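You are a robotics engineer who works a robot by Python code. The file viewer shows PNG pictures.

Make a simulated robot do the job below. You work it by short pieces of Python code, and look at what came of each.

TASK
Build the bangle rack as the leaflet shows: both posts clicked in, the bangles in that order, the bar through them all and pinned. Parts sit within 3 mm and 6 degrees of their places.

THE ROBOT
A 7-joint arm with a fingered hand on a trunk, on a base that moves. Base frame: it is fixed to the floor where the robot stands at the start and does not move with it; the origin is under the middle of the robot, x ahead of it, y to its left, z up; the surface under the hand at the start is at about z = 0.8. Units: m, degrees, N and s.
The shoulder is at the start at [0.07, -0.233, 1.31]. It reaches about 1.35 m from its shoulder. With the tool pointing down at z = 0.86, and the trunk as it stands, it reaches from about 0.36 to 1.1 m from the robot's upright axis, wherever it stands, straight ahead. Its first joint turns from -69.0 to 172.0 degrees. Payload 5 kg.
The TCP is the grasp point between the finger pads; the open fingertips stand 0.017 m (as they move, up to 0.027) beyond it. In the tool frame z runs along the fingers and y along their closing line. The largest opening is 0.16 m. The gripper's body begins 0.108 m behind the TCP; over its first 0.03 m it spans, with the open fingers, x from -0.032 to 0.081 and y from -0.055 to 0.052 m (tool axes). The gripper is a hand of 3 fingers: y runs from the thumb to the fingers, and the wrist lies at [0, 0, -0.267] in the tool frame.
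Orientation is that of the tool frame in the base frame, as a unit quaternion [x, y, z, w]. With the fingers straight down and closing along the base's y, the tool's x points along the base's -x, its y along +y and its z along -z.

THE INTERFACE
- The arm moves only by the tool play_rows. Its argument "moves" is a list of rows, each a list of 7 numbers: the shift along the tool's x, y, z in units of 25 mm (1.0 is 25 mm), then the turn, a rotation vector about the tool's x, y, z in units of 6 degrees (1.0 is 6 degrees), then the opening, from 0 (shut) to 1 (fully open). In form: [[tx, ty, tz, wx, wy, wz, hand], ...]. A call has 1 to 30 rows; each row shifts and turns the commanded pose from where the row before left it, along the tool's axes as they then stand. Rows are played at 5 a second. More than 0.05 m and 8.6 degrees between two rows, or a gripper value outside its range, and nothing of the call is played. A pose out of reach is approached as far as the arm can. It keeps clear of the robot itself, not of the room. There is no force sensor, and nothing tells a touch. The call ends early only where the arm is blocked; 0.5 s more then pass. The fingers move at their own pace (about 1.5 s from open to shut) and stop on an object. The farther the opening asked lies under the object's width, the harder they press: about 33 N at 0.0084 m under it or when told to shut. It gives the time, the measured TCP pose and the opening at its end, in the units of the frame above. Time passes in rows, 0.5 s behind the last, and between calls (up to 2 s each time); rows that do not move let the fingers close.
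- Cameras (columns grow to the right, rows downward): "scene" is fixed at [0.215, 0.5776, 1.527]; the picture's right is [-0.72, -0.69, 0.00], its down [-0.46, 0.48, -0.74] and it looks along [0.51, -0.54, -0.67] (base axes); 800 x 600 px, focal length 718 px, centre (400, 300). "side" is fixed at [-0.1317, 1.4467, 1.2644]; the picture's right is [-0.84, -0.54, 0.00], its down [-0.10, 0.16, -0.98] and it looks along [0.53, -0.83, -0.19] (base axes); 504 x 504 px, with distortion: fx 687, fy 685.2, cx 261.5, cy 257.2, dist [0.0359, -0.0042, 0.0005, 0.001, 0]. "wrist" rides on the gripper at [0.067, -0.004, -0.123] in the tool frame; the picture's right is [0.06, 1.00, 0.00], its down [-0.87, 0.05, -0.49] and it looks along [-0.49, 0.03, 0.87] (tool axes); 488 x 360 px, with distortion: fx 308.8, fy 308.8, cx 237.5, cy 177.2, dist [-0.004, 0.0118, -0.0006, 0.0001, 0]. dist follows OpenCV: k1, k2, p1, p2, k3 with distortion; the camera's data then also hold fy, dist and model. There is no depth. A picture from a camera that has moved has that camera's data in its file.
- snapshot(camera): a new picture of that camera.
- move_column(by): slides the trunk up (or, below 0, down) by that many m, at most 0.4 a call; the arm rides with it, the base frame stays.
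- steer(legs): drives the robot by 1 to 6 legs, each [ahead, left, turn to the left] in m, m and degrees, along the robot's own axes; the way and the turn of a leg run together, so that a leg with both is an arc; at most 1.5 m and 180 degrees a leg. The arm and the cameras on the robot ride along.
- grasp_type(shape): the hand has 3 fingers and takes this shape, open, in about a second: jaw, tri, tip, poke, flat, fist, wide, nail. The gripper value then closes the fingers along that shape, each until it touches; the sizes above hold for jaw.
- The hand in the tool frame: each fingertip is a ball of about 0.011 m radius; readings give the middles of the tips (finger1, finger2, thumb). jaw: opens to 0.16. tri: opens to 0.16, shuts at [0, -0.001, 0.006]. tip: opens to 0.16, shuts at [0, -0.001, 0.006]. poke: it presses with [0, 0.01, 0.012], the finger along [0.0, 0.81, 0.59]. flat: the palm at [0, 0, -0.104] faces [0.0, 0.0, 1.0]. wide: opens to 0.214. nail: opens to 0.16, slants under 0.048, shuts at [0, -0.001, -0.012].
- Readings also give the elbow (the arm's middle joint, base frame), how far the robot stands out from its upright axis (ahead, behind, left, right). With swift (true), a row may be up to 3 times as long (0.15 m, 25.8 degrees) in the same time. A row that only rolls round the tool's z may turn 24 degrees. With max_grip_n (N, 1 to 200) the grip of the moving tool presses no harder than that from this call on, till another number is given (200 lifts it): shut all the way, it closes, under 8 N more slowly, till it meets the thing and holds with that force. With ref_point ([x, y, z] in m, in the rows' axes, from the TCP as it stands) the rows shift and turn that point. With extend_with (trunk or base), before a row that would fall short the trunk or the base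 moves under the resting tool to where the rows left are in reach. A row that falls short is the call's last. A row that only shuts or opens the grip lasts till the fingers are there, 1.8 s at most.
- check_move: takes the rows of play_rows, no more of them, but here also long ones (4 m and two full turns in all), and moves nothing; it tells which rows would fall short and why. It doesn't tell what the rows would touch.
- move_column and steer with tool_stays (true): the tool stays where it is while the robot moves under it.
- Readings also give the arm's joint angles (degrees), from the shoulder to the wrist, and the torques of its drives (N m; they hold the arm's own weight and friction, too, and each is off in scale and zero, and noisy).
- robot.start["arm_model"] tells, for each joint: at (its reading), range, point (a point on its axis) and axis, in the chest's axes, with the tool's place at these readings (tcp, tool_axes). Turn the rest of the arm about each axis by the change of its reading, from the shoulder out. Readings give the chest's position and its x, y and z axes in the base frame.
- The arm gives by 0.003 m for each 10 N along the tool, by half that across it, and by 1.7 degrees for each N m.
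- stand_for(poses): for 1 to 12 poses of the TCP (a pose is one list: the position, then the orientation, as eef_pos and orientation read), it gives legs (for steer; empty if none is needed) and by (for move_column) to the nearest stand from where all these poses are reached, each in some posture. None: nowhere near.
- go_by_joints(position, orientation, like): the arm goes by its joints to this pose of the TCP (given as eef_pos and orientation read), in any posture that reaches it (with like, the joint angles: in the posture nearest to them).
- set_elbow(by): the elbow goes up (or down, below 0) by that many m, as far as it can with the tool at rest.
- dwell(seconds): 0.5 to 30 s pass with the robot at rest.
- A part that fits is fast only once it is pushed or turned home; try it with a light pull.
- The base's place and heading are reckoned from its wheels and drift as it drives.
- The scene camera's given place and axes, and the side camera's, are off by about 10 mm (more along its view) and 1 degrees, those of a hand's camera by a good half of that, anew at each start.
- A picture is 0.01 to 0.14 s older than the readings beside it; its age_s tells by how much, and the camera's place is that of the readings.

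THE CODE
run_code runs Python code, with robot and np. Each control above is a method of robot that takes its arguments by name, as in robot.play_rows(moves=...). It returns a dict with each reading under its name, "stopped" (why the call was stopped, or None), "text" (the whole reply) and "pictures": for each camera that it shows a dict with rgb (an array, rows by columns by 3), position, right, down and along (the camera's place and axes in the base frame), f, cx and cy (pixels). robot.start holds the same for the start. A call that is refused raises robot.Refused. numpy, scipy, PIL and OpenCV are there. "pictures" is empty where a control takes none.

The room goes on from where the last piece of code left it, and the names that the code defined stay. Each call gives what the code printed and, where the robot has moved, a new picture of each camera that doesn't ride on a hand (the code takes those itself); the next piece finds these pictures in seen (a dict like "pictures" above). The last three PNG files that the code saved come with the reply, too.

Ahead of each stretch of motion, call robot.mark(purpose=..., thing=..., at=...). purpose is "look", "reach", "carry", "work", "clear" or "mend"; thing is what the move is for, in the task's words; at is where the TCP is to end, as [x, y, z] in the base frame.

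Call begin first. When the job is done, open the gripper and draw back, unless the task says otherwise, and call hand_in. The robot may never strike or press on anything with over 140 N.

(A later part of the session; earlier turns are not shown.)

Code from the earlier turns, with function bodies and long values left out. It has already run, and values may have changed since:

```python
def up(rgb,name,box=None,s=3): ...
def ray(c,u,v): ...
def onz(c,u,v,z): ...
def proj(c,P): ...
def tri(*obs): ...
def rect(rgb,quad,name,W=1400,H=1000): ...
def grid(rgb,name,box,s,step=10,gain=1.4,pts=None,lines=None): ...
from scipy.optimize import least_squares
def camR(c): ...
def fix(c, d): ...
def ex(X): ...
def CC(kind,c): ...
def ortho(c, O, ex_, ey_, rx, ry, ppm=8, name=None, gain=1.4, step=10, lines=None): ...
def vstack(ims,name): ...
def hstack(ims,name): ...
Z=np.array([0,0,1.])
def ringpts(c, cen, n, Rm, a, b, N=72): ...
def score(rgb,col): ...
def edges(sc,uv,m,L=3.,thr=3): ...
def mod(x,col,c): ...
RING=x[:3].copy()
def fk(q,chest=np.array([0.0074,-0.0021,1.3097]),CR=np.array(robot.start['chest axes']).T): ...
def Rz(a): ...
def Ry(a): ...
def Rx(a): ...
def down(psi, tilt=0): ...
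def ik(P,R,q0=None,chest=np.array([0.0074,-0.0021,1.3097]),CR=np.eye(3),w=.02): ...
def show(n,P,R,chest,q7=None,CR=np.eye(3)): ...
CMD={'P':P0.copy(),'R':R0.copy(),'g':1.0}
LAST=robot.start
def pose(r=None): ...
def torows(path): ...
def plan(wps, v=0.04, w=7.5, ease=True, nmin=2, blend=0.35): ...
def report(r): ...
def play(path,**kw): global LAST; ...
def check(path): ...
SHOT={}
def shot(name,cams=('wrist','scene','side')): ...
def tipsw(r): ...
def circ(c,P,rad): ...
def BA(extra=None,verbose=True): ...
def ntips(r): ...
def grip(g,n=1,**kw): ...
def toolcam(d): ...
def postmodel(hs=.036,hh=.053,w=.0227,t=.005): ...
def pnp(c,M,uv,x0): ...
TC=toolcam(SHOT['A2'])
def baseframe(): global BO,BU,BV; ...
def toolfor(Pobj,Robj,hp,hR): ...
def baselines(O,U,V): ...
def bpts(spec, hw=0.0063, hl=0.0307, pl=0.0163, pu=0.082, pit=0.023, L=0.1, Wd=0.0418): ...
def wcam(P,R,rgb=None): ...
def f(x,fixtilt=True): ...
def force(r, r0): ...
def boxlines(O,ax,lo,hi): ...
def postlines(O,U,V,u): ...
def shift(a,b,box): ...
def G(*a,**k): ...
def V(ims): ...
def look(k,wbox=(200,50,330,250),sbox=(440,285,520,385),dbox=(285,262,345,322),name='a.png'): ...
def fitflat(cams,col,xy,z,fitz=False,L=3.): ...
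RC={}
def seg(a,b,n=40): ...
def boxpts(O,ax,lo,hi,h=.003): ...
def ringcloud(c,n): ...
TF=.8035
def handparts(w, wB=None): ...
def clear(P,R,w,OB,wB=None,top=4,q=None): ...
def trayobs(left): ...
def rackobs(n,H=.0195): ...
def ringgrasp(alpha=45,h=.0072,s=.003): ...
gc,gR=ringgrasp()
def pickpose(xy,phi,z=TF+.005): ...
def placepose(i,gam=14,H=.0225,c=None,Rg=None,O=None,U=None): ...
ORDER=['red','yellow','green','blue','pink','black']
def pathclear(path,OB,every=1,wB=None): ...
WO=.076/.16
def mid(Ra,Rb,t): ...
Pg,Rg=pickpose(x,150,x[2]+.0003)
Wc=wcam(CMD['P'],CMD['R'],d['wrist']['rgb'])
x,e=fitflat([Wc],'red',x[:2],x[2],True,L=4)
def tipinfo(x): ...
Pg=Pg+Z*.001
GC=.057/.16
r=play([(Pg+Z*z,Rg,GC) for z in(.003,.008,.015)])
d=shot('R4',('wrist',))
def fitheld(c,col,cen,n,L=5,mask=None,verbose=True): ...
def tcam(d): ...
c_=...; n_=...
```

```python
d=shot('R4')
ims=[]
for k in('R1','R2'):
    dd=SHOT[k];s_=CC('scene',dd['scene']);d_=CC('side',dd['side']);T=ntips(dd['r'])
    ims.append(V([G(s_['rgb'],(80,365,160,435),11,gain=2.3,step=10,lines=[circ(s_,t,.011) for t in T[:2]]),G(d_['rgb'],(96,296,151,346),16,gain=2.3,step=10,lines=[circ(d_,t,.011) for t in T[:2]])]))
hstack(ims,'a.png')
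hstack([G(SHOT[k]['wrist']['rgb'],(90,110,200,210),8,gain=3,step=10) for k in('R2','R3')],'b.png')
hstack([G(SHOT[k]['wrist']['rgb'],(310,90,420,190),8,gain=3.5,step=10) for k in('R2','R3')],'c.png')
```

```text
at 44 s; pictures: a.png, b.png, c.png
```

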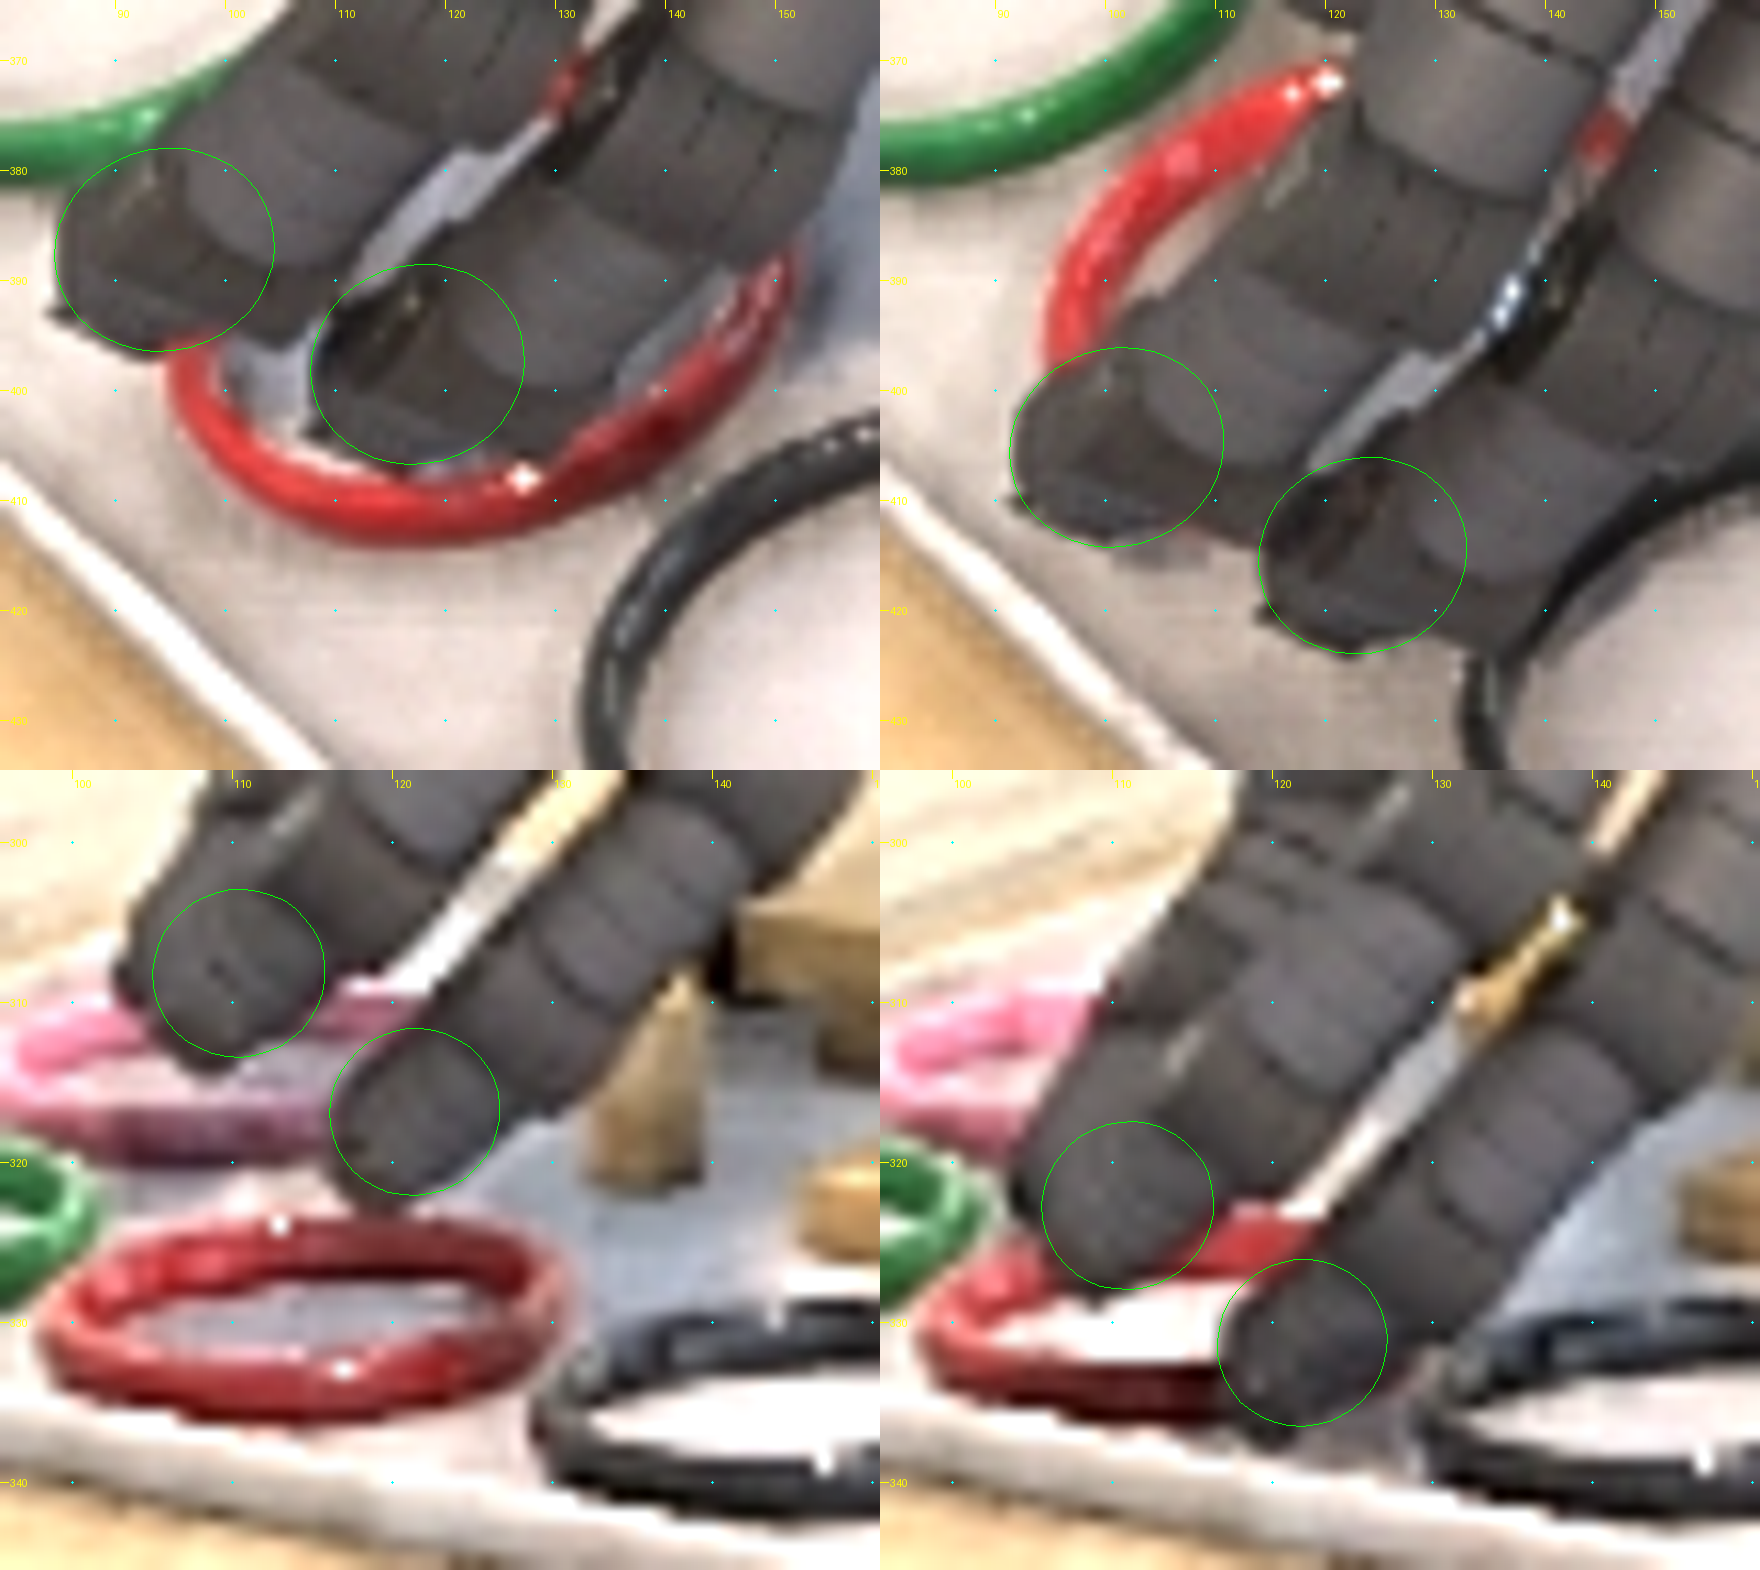

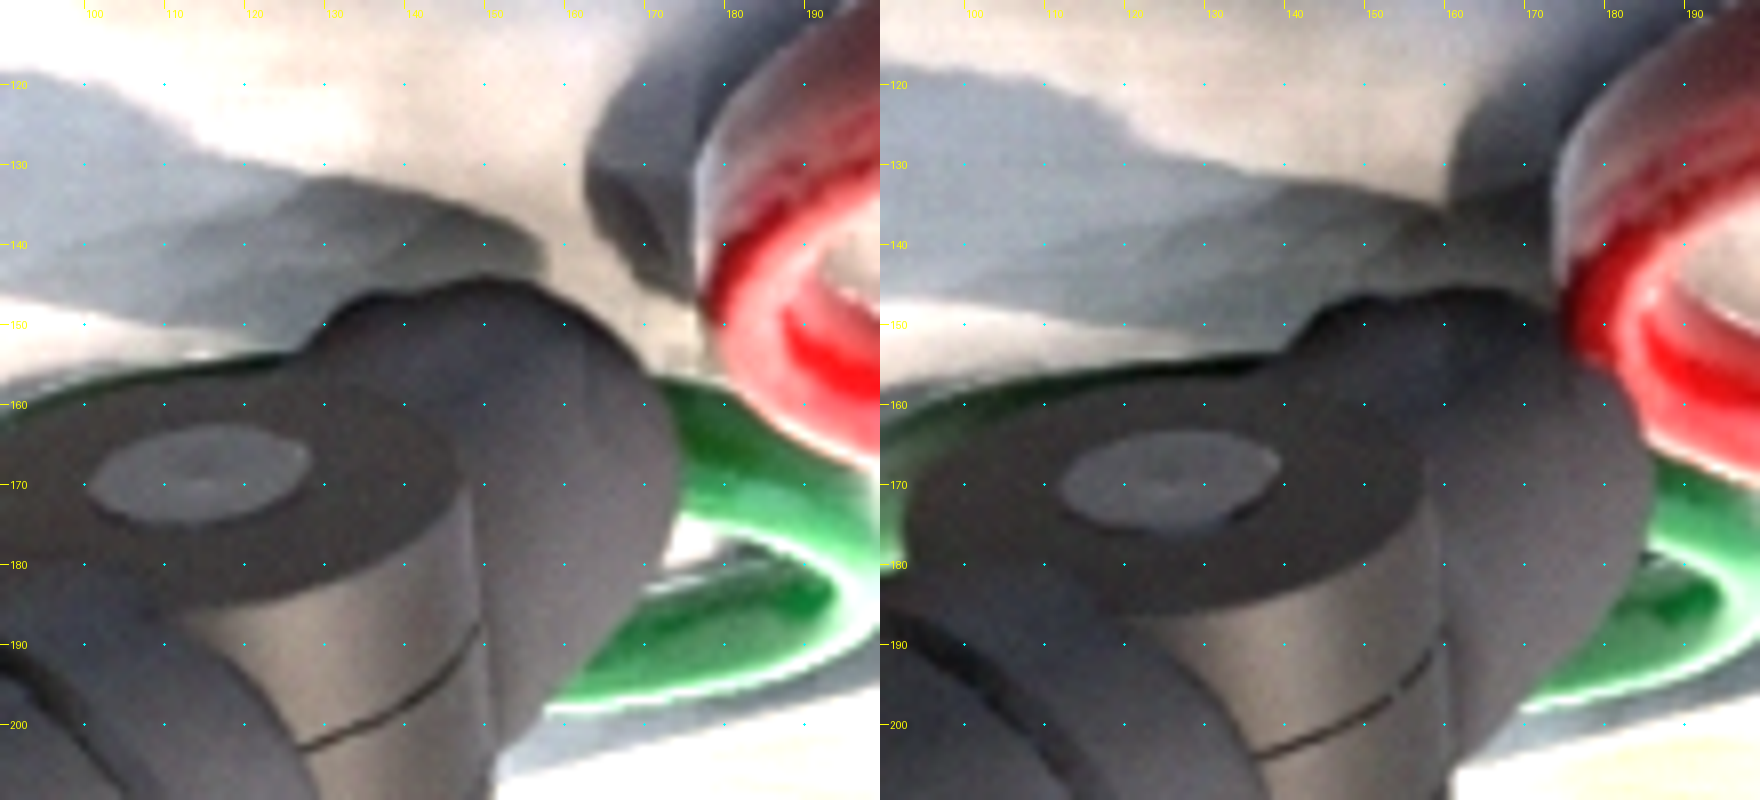

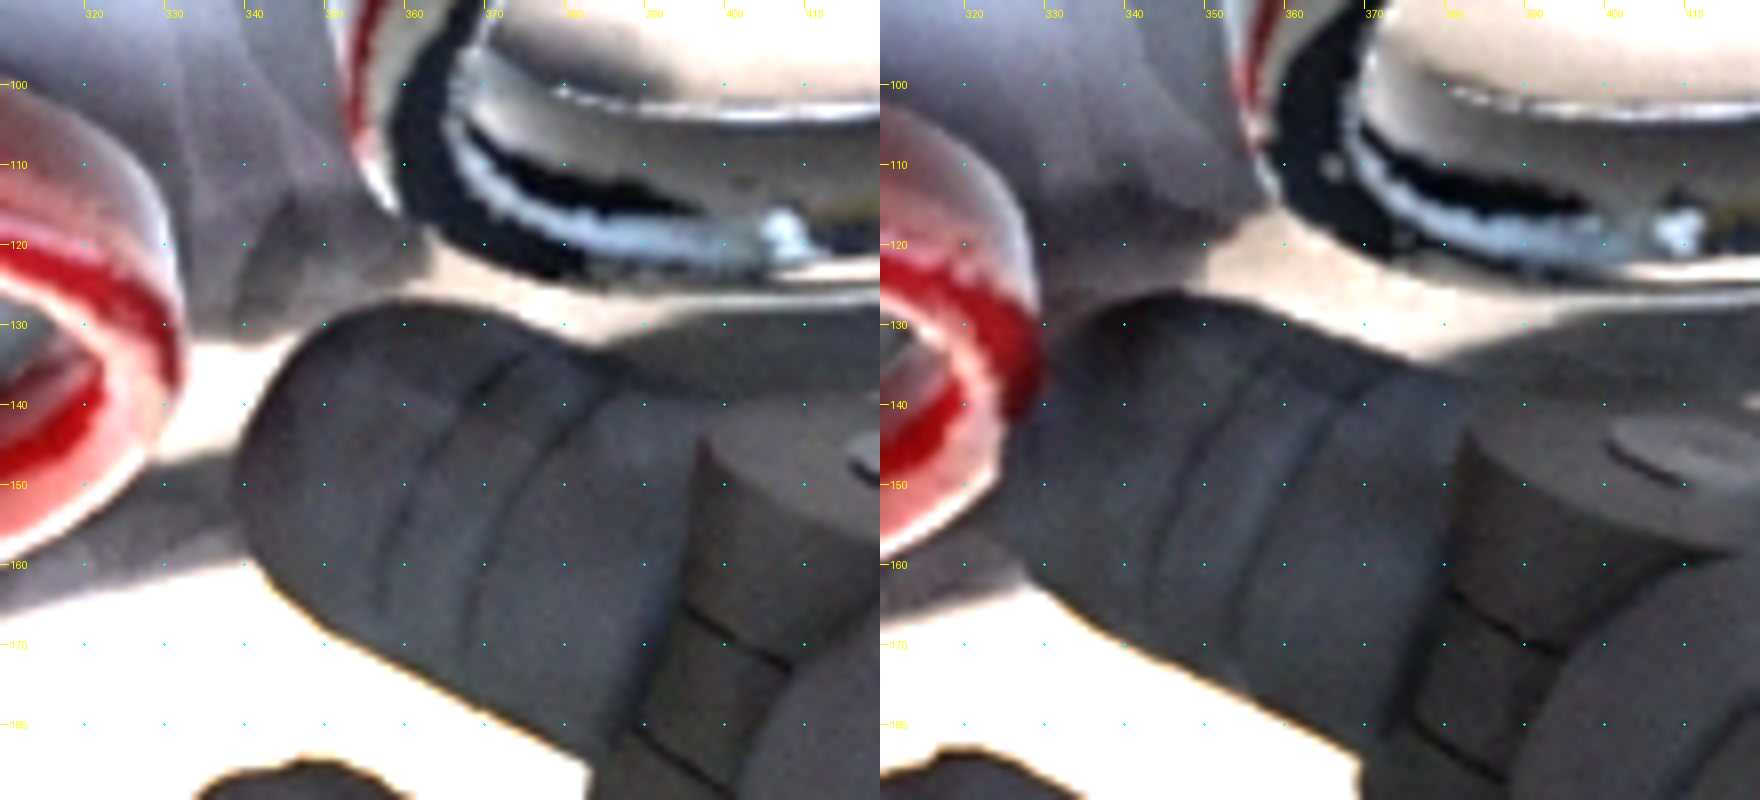

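```python
for k,Pc in(('R2',Pg-Z*.001),('R3',Pg),('R4',Pg+Z*.015)):
    p_,R_=pose(SHOT[k]['r']);Wc=wcam(p_,R_,SHOT[k]['wrist']['rgb'])
    print(k,fitflat([Wc],'red',[.9045,.390],.809,True,L=6)[0],fitflat([Wc],'green',[.989,.394],.809,True,L=6)[0])
Sn=CC('scene',SHOT['R4']['scene'])
for col in('blue','black','green','yellow'): print(col,fitflat([Sn],col,RC[col][:2],.8097)[0]-RC[col])
print(SHOT['R3']['r']['text'])
print(SHOT['R4']['r']['text'])
```

```text
R2 [0.9042 0.3898 0.8094] [0.9936 0.4018 0.8069]
R3 [0.9053 0.3891 0.809 ] [0.987  0.394  0.8089]
R4 [0.9073 0.3892 0.8103] [0.9874 0.3931 0.8109]
blue [-0.  0.  0.]
black [-0.0001  0.     -0.    ]
green [-0.0001 -0.      0.    ]
yellow [-0.0001  0.      0.    ]
time: 43.4
eef_pos: [0.9054, 0.3879, 0.8268]
orientation: [-0.398, 0.835, 0.219, 0.311]
gripper_width: 0.0601
shape: jaw
fingertips: [[0.0149, 0.0418, 0.0073], [-0.015, 0.0337, 0.0047], [-0.0002, -0.0442, 0.0048]]
joint angles: [74.2, 2.4, -92.9, 70.0, -35.0, -14.2, 4.2]
joint torques: [56.19, -3.26, 20.53, 3.98, 0.91, 1.03, 0.2]
elbow: [0.6117, -0.2207, 1.1574]
joints allow a turn about the tool's z of: [200.0, -220.0]
trunk travel left (down, up): [-0.7, 0.24]
robot x, y, heading: [-0.0012, 0.0024, 0.0]
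stands out: [0.966, 0.28, 0.439, 0.313]
chest position: [0.0065, -0.0024, 1.3118]
chest axes: [[1.0, 0.0, -0.0051], [0.0, 1.0, 0.0013], [0.0051, -0.0013, 1.0]]
time: 44.5
eef_pos: [0.9051, 0.3885, 0.8413]
orientation: [-0.397, 0.836, 0.22, 0.309]
gripper_width: 0.0556
shape: jaw
fingertips: [[0.016, 0.0375, 0.0055], [-0.0153, 0.0379, 0.0064], [0.0001, -0.0404, 0.0058]]
joint angles: [74.8, 2.6, -92.2, 70.8, -36.1, -14.3, 4.9]
joint torques: [61.47, -1.32, 21.71, 1.82, 1.96, 0.32, -0.04]
elbow: [0.613, -0.221, 1.1616]
joints allow a turn about the tool's z of: [200.0, -220.0]
trunk travel left (down, up): [-0.7, 0.24]
robot x, y, heading: [-0.0012, 0.0024, 0.0]
stands out: [0.964, 0.28, 0.441, 0.314]
chest position: [0.0069, -0.0021, 1.3118]
chest axes: [[1.0, 0.0, -0.0054], [0.0, 1.0, 0.0011], [0.0054, -0.0011, 1.0]]
at 44 s; pictures: none, as the robot has not moved
```

```python
Sn=CC('scene',SHOT['R4']['scene'])
RC['red']=np.array([.9072,.3888,.8097])
def ringgrasp(alpha=45,h=.0072,s=.003,low=1):
    # low=+1: finger1 is the lower finger (camera underneath); -1: finger2 (camera on top)
    dd=np.array([.015*low,.0877,.001]);dd/=np.linalg.norm(dd);a=np.radians(alpha)
    n=np.array([-np.sin(a)*low,0,-np.cos(a)]);n-=dd*(n@dd);n/=np.linalg.norm(n)
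    e=np.cross(n,dd)
    if e[2]>0:e=-e
    c=np.array([.0075*low,-.0005,.0055])-n*h-e*s
    return c,np.stack([dd,e,n],1)
def pickE(xy,eaz,g,z=TF+.005):
    c,F=g;e=Rz(eaz)@[1,0,0];dd=np.cross(e,Z)*np.linalg.det(F)
    R=np.stack([dd,e,Z],1)@F.T
    return np.r_[xy[:2],z]-R@c,R
def handparts(w,wB=None):
    out=[]
    for nm,x,sg,ww in(('1',.015,1,w),('2',-.015,1,w if wB is None else wB),('T',0,-1,w)):
        y=ww/2+.011
        tip=[x,sg*y,.0055];dip=[x,sg*(y+.012-.04*ww),-.018];pip=[x,sg*(.052+.27*ww),-.053];mcp=[x,sg*.032,-.108]
        out+=[(tip,dip,.011,nm+'tip'),(dip,pip,.0125,nm+'mid'),(pip,pip,.016,nm+'pip'),(pip,mcp,.0145,nm+'prox')]
    out+=[([0,-.02,-.135],[0,.02,-.135],.036,'palm'),([0,0,-.15],[0,0,-.27],.036,'wrist'),([.03,-.01,-.135],[.074,-.011,-.13],.007,'arm'),([.073,-.011,-.126],[.08,-.011,-.137],.015,'cam')]
    return out
for low in(1,-1):
  g=ringgrasp(62,.0068,.001,low)
  for col in ORDER:
    OB=trayobs(ORDER[ORDER.index(col)+1:]);out=[]
    for e in range(100,331,5):
        P,R=pickE(RC[col],e,g);c=clear(P,R,.073,OB,top=1)[0]
        if c[0]>-1.5: out.append((e,c[0],c[1]))
    print(low,col,out)
  print('cam height',(P+R@[.08,-.011,-.137])[2]-.015-TF)
```

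```text
1 red [(135, -1.0, 'black'), (140, 0.8, 'black'), (145, -0.3, 'rim')]
1 yellow [(120, -1.0, 'rim'), (125, -0.4, 'rim'), (130, 0.4, 'rim'), (135, 1.3, 'rim'), (140, 1.8, 'rim'), (145, 1.6, 'blue'), (150, -0.1, 'blue'), (195, -1.2, 'blue')]
1 green [(100, 6.8, 'rim'), (105, 7.7, 'rim'), (110, 8.8, 'rim'), (115, 7.5, 'rim'), (120, 6.5, 'rim'), (125, 5.2, 'rim'), (130, 3.6, 'rim'), (135, 2.1, 'rim'), (140, 0.6, 'rim'), (145, -0.7, 'rim'), (235, 1.5, 'pink'), (270, 2.8, 'bar'), (275, 3.4, 'rim'), (280, 2.8, 'rim'), (285, 1.8, 'pin'), (290, 0.9, 'pin'), (305, 2.7, 'rim'), (310, 3.1, 'rim'), (315, 3.8, 'rim'), (320, 3.8, 'rim'), (325, 1.3, 'rim'), (330, -0.9, 'rim')]
1 blue [(120, 1.2, 'rim'), (125, 1.8, 'rim'), (130, 1.9, 'rim'), (135, 2.1, 'rim'), (140, 1.4, 'rim'), (145, 0.0, 'rim'), (150, -1.2, 'rim'), (215, 0.2, 'rim'), (220, 2.4, 'rim'), (225, 4.9, 'rim'), (230, 6.5, 'rim'), (235, 5.4, 'rim'), (240, 4.4, 'rim')]
1 pink [(100, -1.2, 'rim'), (265, 0.1, 'pin'), (270, -0.5, 'rim'), (275, -0.9, 'rim'), (280, -1.0, 'rim'), (285, -1.0, 'rim'), (290, -0.8, 'rim'), (325, 1.3, 'bar'), (330, 3.9, 'rim')]
1 black [(100, 13.0, 'rim'), (105, 11.9, 'rim'), (110, 9.7, 'rim'), (115, 7.8, 'rim'), (120, 6.7, 'rim'), (125, 5.6, 'rim'), (130, 3.9, 'rim'), (135, 2.4, 'rim'), (140, 1.0, 'rim'), (145, -0.3, 'rim'), (220, 1.9, 'rim'), (225, 2.8, 'hold'), (230, 0.6, 'hold'), (235, -0.1, 'hold'), (240, 0.7, 'hold'), (310, 2.0, 'bar'), (325, -1.4, 'pin'), (330, -0.3, 'rim')]
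cam height -0.0002367666820562997
-1 red [(120, -1.1, 'black'), (125, 0.5, 'black'), (130, 1.0, 'rim'), (135, -0.1, 'rim'), (140, -1.1, 'rim')]
-1 yellow [(105, -1.4, 'rim'), (110, -0.8, 'rim'), (115, -0.1, 'rim'), (120, 0.8, 'rim'), (125, 1.8, 'rim'), (130, 1.9, 'blue'), (135, -0.1, 'blue'), (195, -1.2, 'blue'), (285, -1.1, 'rim'), (290, -0.1, 'rim'), (295, 1.3, 'rim'), (310, 2.8, 'hold'), (315, 3.7, 'hold'), (320, 5.2, 'hold'), (325, 6.4, 'bar'), (330, 2.0, 'bar')]
-1 green [(100, 5.8, 'rim'), (105, 6.4, 'rim'), (110, 4.7, 'rim'), (115, 3.2, 'rim'), (120, 2.1, 'rim'), (125, 1.8, 'rim'), (130, 0.8, 'rim'), (135, -0.4, 'rim'), (140, -1.4, 'rim'), (215, -1.2, 'rim'), (220, 1.0, 'rim'), (225, 2.8, 'pink'), (230, 3.9, 'pink'), (235, 6.2, 'pink'), (240, 7.0, 'pin'), (245, 6.9, 'pin'), (250, 7.5, 'pin'), (255, 8.1, 'pin'), (260, 5.1, 'pin'), (265, 2.7, 'pin'), (270, 0.9, 'pin'), (275, -0.1, 'pin'), (280, -0.5, 'pin'), (290, -1.2, 'pin'), (295, 3.3, 'pin'), (300, 6.5, 'rim'), (305, 6.9, 'rim'), (310, 6.2, 'pink'), (315, 3.4, 'pink'), (320, 1.2, 'pink'), (325, -0.7, 'pink')]
-1 blue [(120, 1.4, 'black'), (125, 1.9, 'rim'), (130, 1.3, 'rim'), (135, 0.2, 'rim'), (140, -0.8, 'rim'), (215, 0.0, 'rim'), (220, 2.3, 'rim'), (225, 2.7, 'rim'), (230, 2.1, 'rim'), (235, 1.9, 'rim'), (240, 1.8, 'rim'), (245, 1.2, 'rim'), (250, -0.8, 'black'), (305, -1.1, 'black'), (310, 0.8, 'black'), (315, 2.8, 'black'), (320, 4.0, 'black'), (325, 2.7, 'rim'), (330, 0.4, 'rim')]
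-1 pink [(100, 0.2, 'rim'), (155, 0.3, 'pin'), (160, 1.1, 'bar'), (190, -0.6, 'bar'), (195, 2.9, 'bar'), (200, 5.5, 'bar'), (205, 3.2, 'pin'), (210, -1.1, 'pin'), (265, 0.3, 'rim'), (325, 2.1, 'bar'), (330, 5.0, 'bar')]
-1 black [(100, 8.5, 'rim'), (105, 6.7, 'rim'), (110, 5.0, 'rim'), (115, 3.5, 'rim'), (120, 2.3, 'rim'), (125, 1.8, 'rim'), (130, 1.1, 'rim'), (135, -0.0, 'rim'), (140, -1.1, 'rim'), (215, -0.5, 'rim'), (220, 1.7, 'rim'), (225, 4.3, 'rim'), (230, 4.4, 'hold'), (235, 5.0, 'hold'), (240, 6.5, 'hold'), (245, 8.1, 'hold'), (250, 10.0, 'hold'), (255, 12.1, 'hold'), (260, 14.5, 'hold'), (265, 15.7, 'pin'), (270, 16.5, 'pin'), (275, 17.6, 'pin'), (280, 17.1, 'pin'), (285, 16.3, 'pin'), (290, 15.2, 'pin'), (295, 14.1, 'pin'), (300, 11.8, 'hold'), (305, 7.0, 'hold'), (310, 2.8, 'hold'), (315, -0.4, 'hold')]
cam height 0.13853585277313418
at 44 s; pictures: none, as the robot has not moved
```

```python
from scipy.optimize import minimize
def ballfit(c,pts,z0=.0055,r0=None):
    rays=np.array([ray(c,*p)[1] for p in pts]);o=c['position']
    def f(x):
        C=np.r_[x[0],x[1],z0]-o;return np.linalg.norm(np.cross(rays,C),axis=1)-(x[2] if r0 is None else r0)
    m=onz(c,*np.mean(pts,0),z0);best=None
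    for dx,dy in((-.008,.008),(-.008,-.008)):
        s=least_squares(f,[m[0]+dx,m[1]+dy,.0105],x_scale=1e-3)
        if best is None or s.cost<best.cost:best=s
    return np.r_[best.x[:2],z0],best.x[2],np.std(best.fun)
Tp=[(145,145),(150,144),(157,145.3),(163,148.5),(168,153),(172,159),(174.3,167),(174,174),(172.5,180)]
Ap=[(365,127.3),(358,127),(351,129.5),(345,135),(340.5,143),(338.7,150),(340,158),(344,163.5)]
c2,n2=fitheld(tcam(SHOT['R2']),'red',gc-gR[:,2]*.002,gR[:,2])
for p_ in(Tp,Ap):
    C,rr,e_=ballfit(TC,p_);print((C*1e3).round(1),round(rr*1e3,1),round(e_*1e3,2),'ring frame',((C-c2)@gR*1e3).round(1))
grid(SHOT['R2']['wrist']['rgb'],'a.png',(0,0,488,360),3,step=0,gain=2.2)
```

```text
ring cen [11.7 -0.3 14.8] n [-0.6877  0.1176 -0.7164] rel to plan (d,e,n) mm [ 1.  -0.6 -2.3] tilt [-0.4  0.4] med 0.45 225
[217.1 209.6   5.5] 294.8 0.02 ring frame [ 241.1  127.6 -109.2]
[ 141.3 -251.9    5.5] 281.7 0.02 ring frame [-226.6  125.6 -114.5]
at 44 s; pictures: a.png
```

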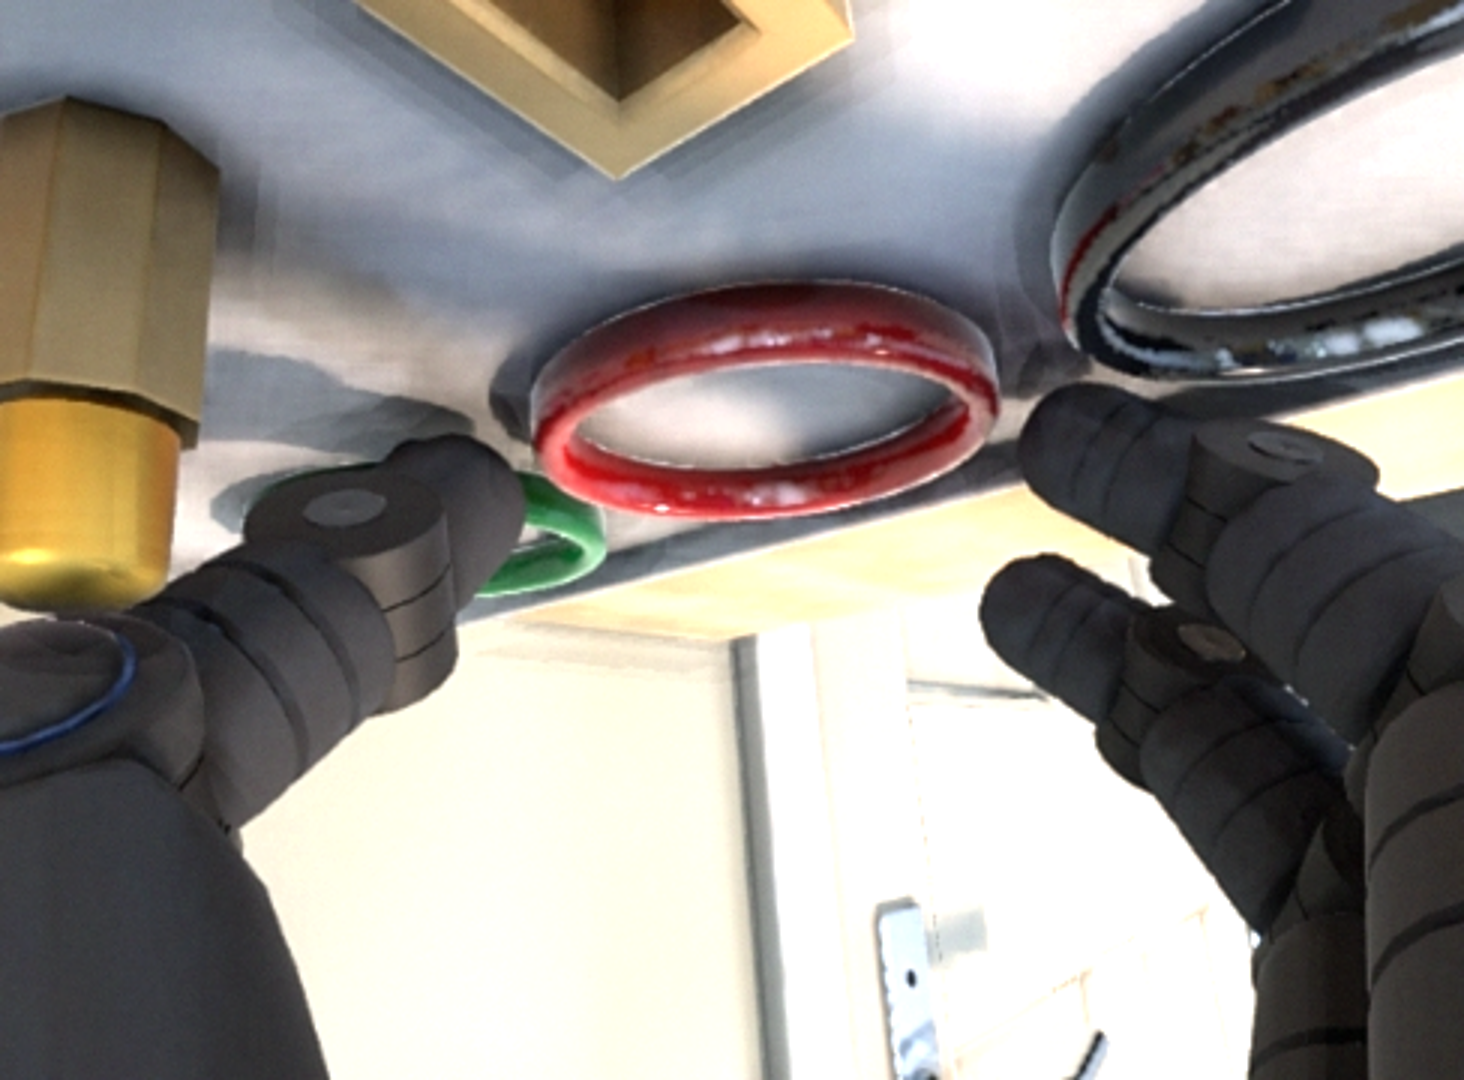

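```python
def ballfit(c,pts,z0=.0055,x0=(0,0)):
    rays=np.array([ray(c,*p)[1] for p in pts]);o=c['position']
    def f(x):
        C=np.r_[x[0],x[1],z0]-o;L=np.linalg.norm(C);return (np.arccos(rays@C/L)-np.arcsin(x[2]/L))*309
    s=least_squares(f,[*x0,.0105],x_scale=1e-3)
    return np.r_[s.x[:2],z0],s.x[2],np.std(s.fun)
for p_,x0 in((Tp,(0,-.049)),(Ap,(.015,.048))):
    C,rr,e_=ballfit(TC,p_,x0=x0);print((C*1e3).round(1),round(rr*1e3,1),round(e_,2),'ring frame',((C-c2)@gR*1e3).round(1))
hstack([G(SHOT[k]['wrist']['rgb'],(0,120,120,270),7,gain=2.5,step=10) for k in('R2','R3')],'a.png')
```

```text
[ -1.2 -49.2   5.5] 11.7 0.26 ring frame [-50.5   2.9   9.4]
[14.7 47.8  5.5] 10.0 0.34 ring frame [47.8  3.3 10.6]
at 44 s; pictures: a.png
```

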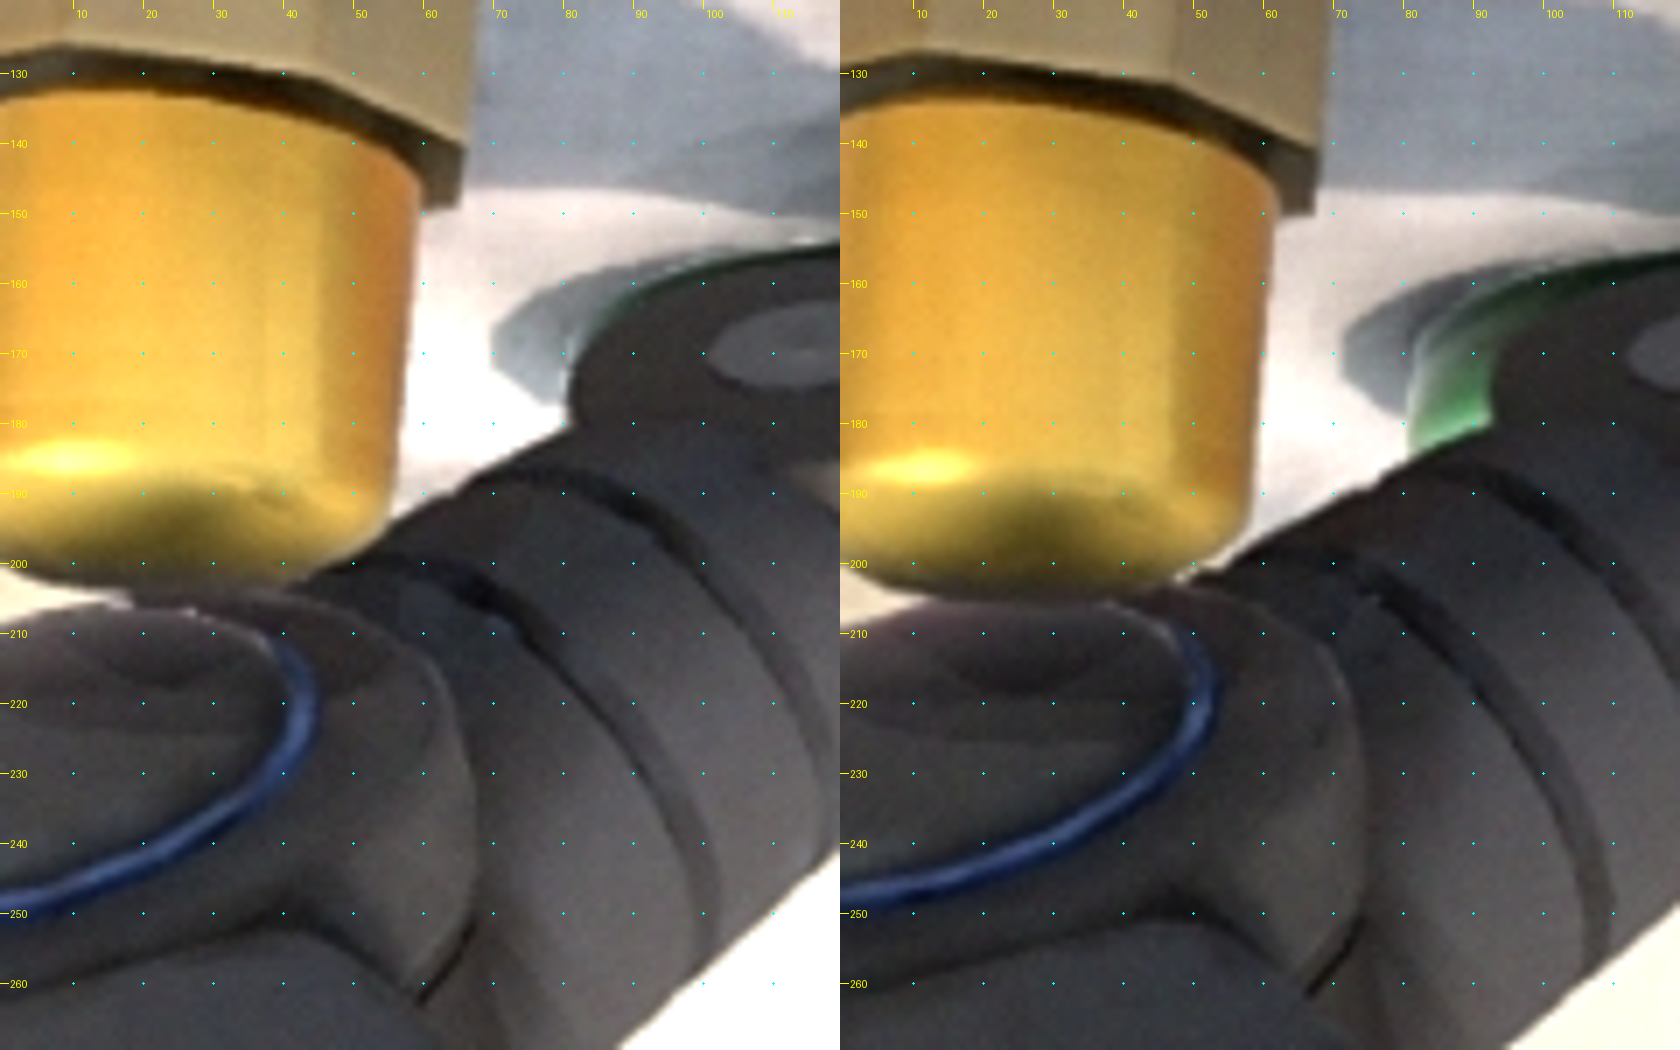

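```python
def ringgrasp(alpha=45,hT=.0087,hA=.007,s=.001):
    T=np.array([-.0005,-.0445,.005]);A=np.array([.0148,.042,.006]);a=np.radians(alpha)
    n=np.array([-np.sin(a),0,-np.cos(a)]);v=A-T
    n[1]=((hA-hT)-n[0]*v[0]-n[2]*v[2])/v[1];n/=np.linalg.norm(n)
    dd=v-n*(v@n);dd/=np.linalg.norm(dd);e=np.cross(n,dd)
    c=(A+T)/2-n*(hA+hT)/2-e*s+dd*.0008
    return c,np.stack([dd,e,n],1)
gold=(gc.copy(),gR.copy())
gc,gR=ringgrasp();print(gc,gR)
xr=np.array([.9061,.3897,.8056])
Pn,Rn=pickpose(xr,150,xr[2])
tT=np.array([-.0005,-.0445,.005]);tA=np.array([.0148,.042,.006])
print('thumb dz',(Pn+Rn@tT-Pg-Rg@tT)*1e3,'A',(Pn+Rn@tA-Pg-Rg@tA)*1e3)
print(clear(Pn,Rn,.076,trayobs(ORDER[1:])))
robot.mark(purpose='mend',thing='red bangle',at=[float(v) for v in Pn])
WO=.075/.16
r=play([(Pn+Z*.016,Rn,WO),(Pn+Z*.012,Rn,WO),(Pn+Z*.006,Rn,WO),(Pn+Z*.002,Rn,WO),(Pn,Rn,WO)])
d=shot('R5');Pg,Rg=Pn,Rn
c2,n2=fitheld(tcam(d),'red',gc,gR[:,2])
print('T',((np.array([-.0012,-.0492,.0055])-c2)@gR*1e3).round(1),'A',((np.array([.0147,.0478,.0055])-c2)@gR*1e3).round(1))
grid(d['wrist']['rgb'],'a.png',(0,40,440,260),4,step=0,gain=2)
```

```text
[ 0.0121 -0.0012  0.0117] [[ 0.1607  0.6932 -0.7026]
 [ 0.987  -0.1144  0.1129]
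 [-0.0021 -0.7116 -0.7026]]
thumb dz [ 2.8283  0.9378 -0.7034] A [ 3.0676  1.3248 -1.91  ]
[(1.6, 'black', '1tip'), (4.0, 'pin', 'Tprox'), (5.0, 'green', 'Ttip'), (11.1, 'rim', '1tip')]
t 45.6 stopped None pos [0.9069 0.3889 0.8265] err mm [ 0.1 -0.6  4. ] rot err [-0.01 -0.29 -0.07] w 0.0738
  q [73.8, 2.6, -92.8, 70.3, -33.9, -15.3, 3.5] tq [54.73, -3.13, 17.92, 1.35, 0.71, 0.54, 0.18] tips [[0.0153, 0.0477, 0.0052], [-0.0146, 0.0482, 0.0055], [0.0003, -0.049, 0.0045]] elbow [0.6087, -0.2224, 1.1541] chest [0.0064, -0.0023, 1.3119]
ring cen [13.8 -1.1 10.6] n [-0.704   0.1145 -0.701 ] rel to plan (d,e,n) mm [ 0.4  2.  -0.4] tilt [ 0.1 -0.1] med 0.45 225
T [-49.8  -1.3   8.7] A [48.5 -1.3  8.4]
at 46 s; pictures: scene, side, a.png
```

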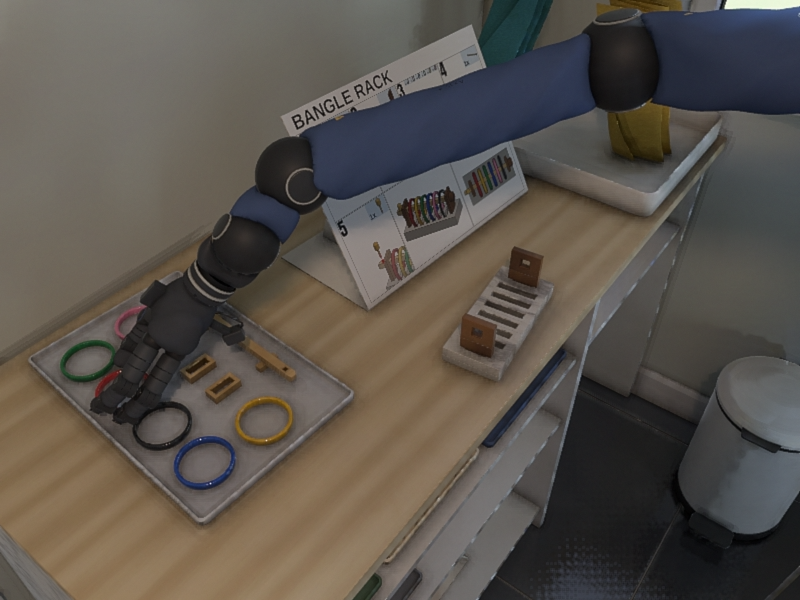

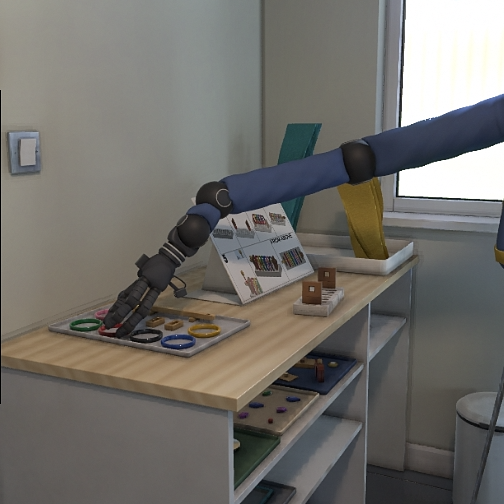

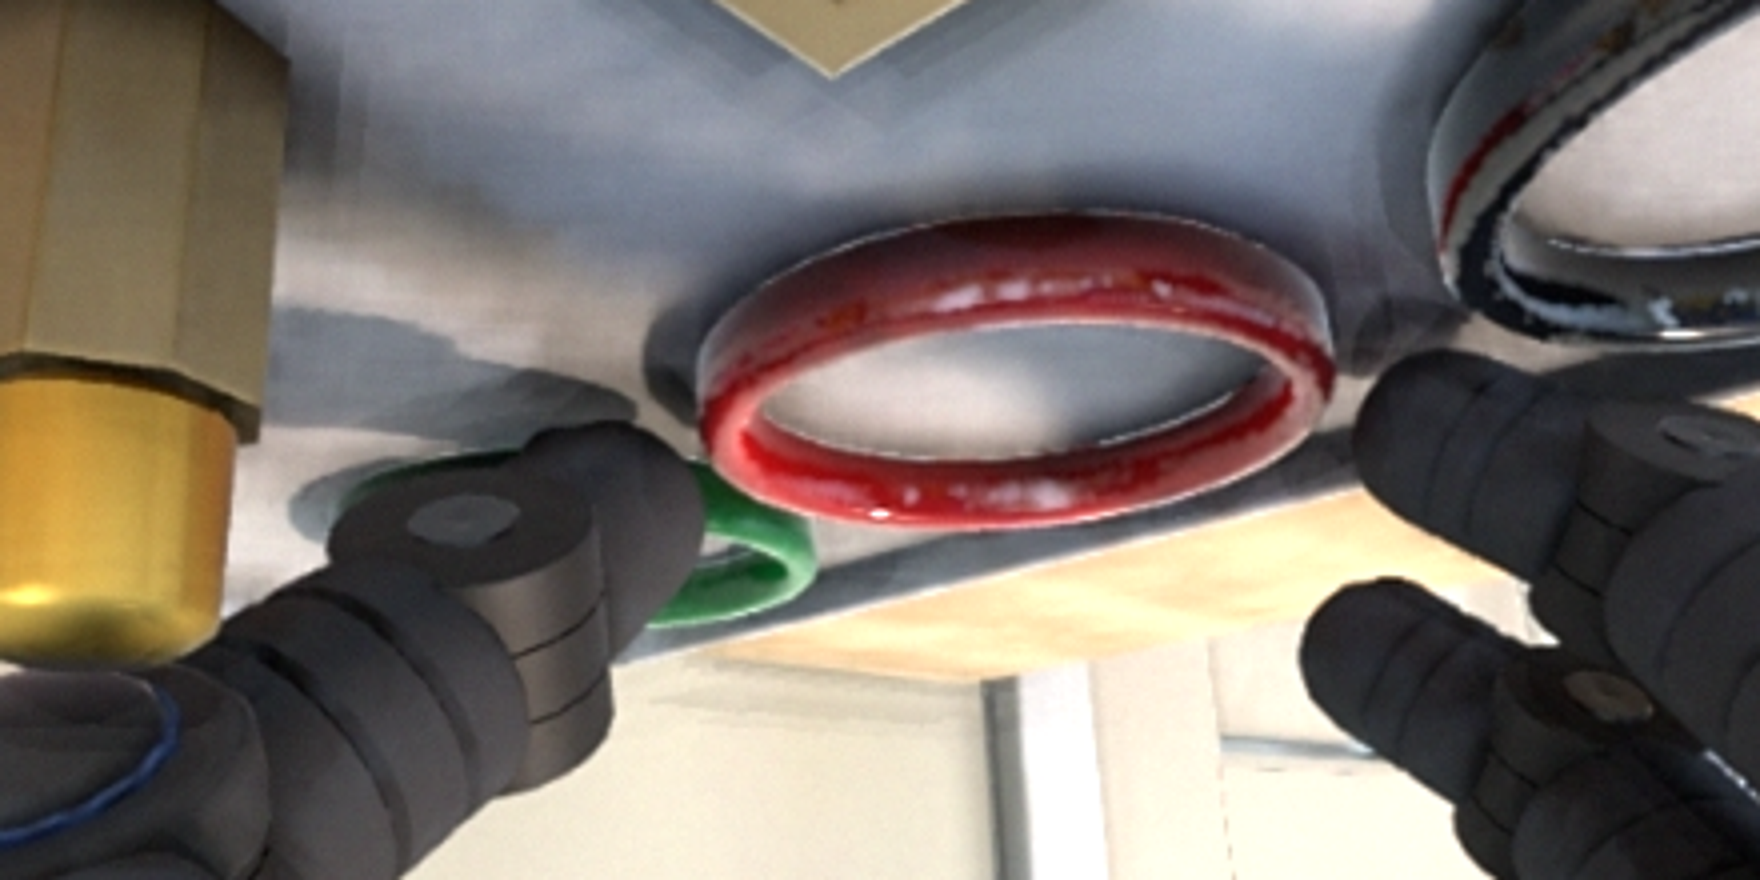

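```python
r=play([(Pg+Z*.0003,Rg,GC)]*7,max_grip_n=5)
d=shot('R6',('wrist',));c2,n2=fitheld(tcam(d),'red',c2,n2)
r=play([(Pg+Z*z,Rg,GC) for z in(.003,.007)])
d=shot('R7',('wrist',));c3,n3=fitheld(tcam(d),'red',c2,n2,L=8)
vstack([G(SHOT[k]['wrist']['rgb'],(100,60,420,220),4.5,step=0,gain=2) for k in('R6','R7')],'a.png')
```

```text
t 47.5 stopped None pos [0.9064 0.3899 0.8265] err mm [-0.4  0.4  3.7] rot err [0.37 0.01 0.01] w 0.0599
  q [73.7, 2.5, -92.6, 70.1, -34.0, -15.0, 3.6] tq [57.66, -2.18, 20.67, 3.39, 0.79, 0.01, -0.03] tips [[0.0144, 0.046, 0.0063], [-0.0149, 0.0354, 0.0058], [0.0001, -0.0409, 0.0044]] elbow [0.6107, -0.2196, 1.1526] chest [0.0064, -0.0023, 1.3118]
ring cen [14.4  1.8  9.7] n [-0.7047  0.113  -0.7004] rel to plan (d,e,n) mm [3.3 2.7 0.1] tilt [-0.  -0.2] med 0.48 224
t 48.4 stopped None pos [0.9066 0.3889 0.8319] err mm [-0.2 -0.6  2.4] rot err [ 0.09 -0.06 -0.24] w 0.0521
  q [74.0, 2.7, -92.4, 70.6, -34.4, -15.3, 3.9] tq [60.93, -0.86, 22.28, 1.93, 1.76, 0.13, -0.22] tips [[0.0141, 0.0395, 0.0064], [-0.0151, 0.0334, 0.0054], [0.0003, -0.0361, 0.0044]] elbow [0.611, -0.2221, 1.1559] chest [0.0067, -0.0022, 1.3118]
ring cen [12.3  1.3 22.4] n [-0.7285  0.1262 -0.6733] rel to plan (d,e,n) mm [ 2.5 -7.8 -7.3] tilt [ 0.5 -2.3] med 0.43 190
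at 48 s; pictures: scene, side, a.png
```

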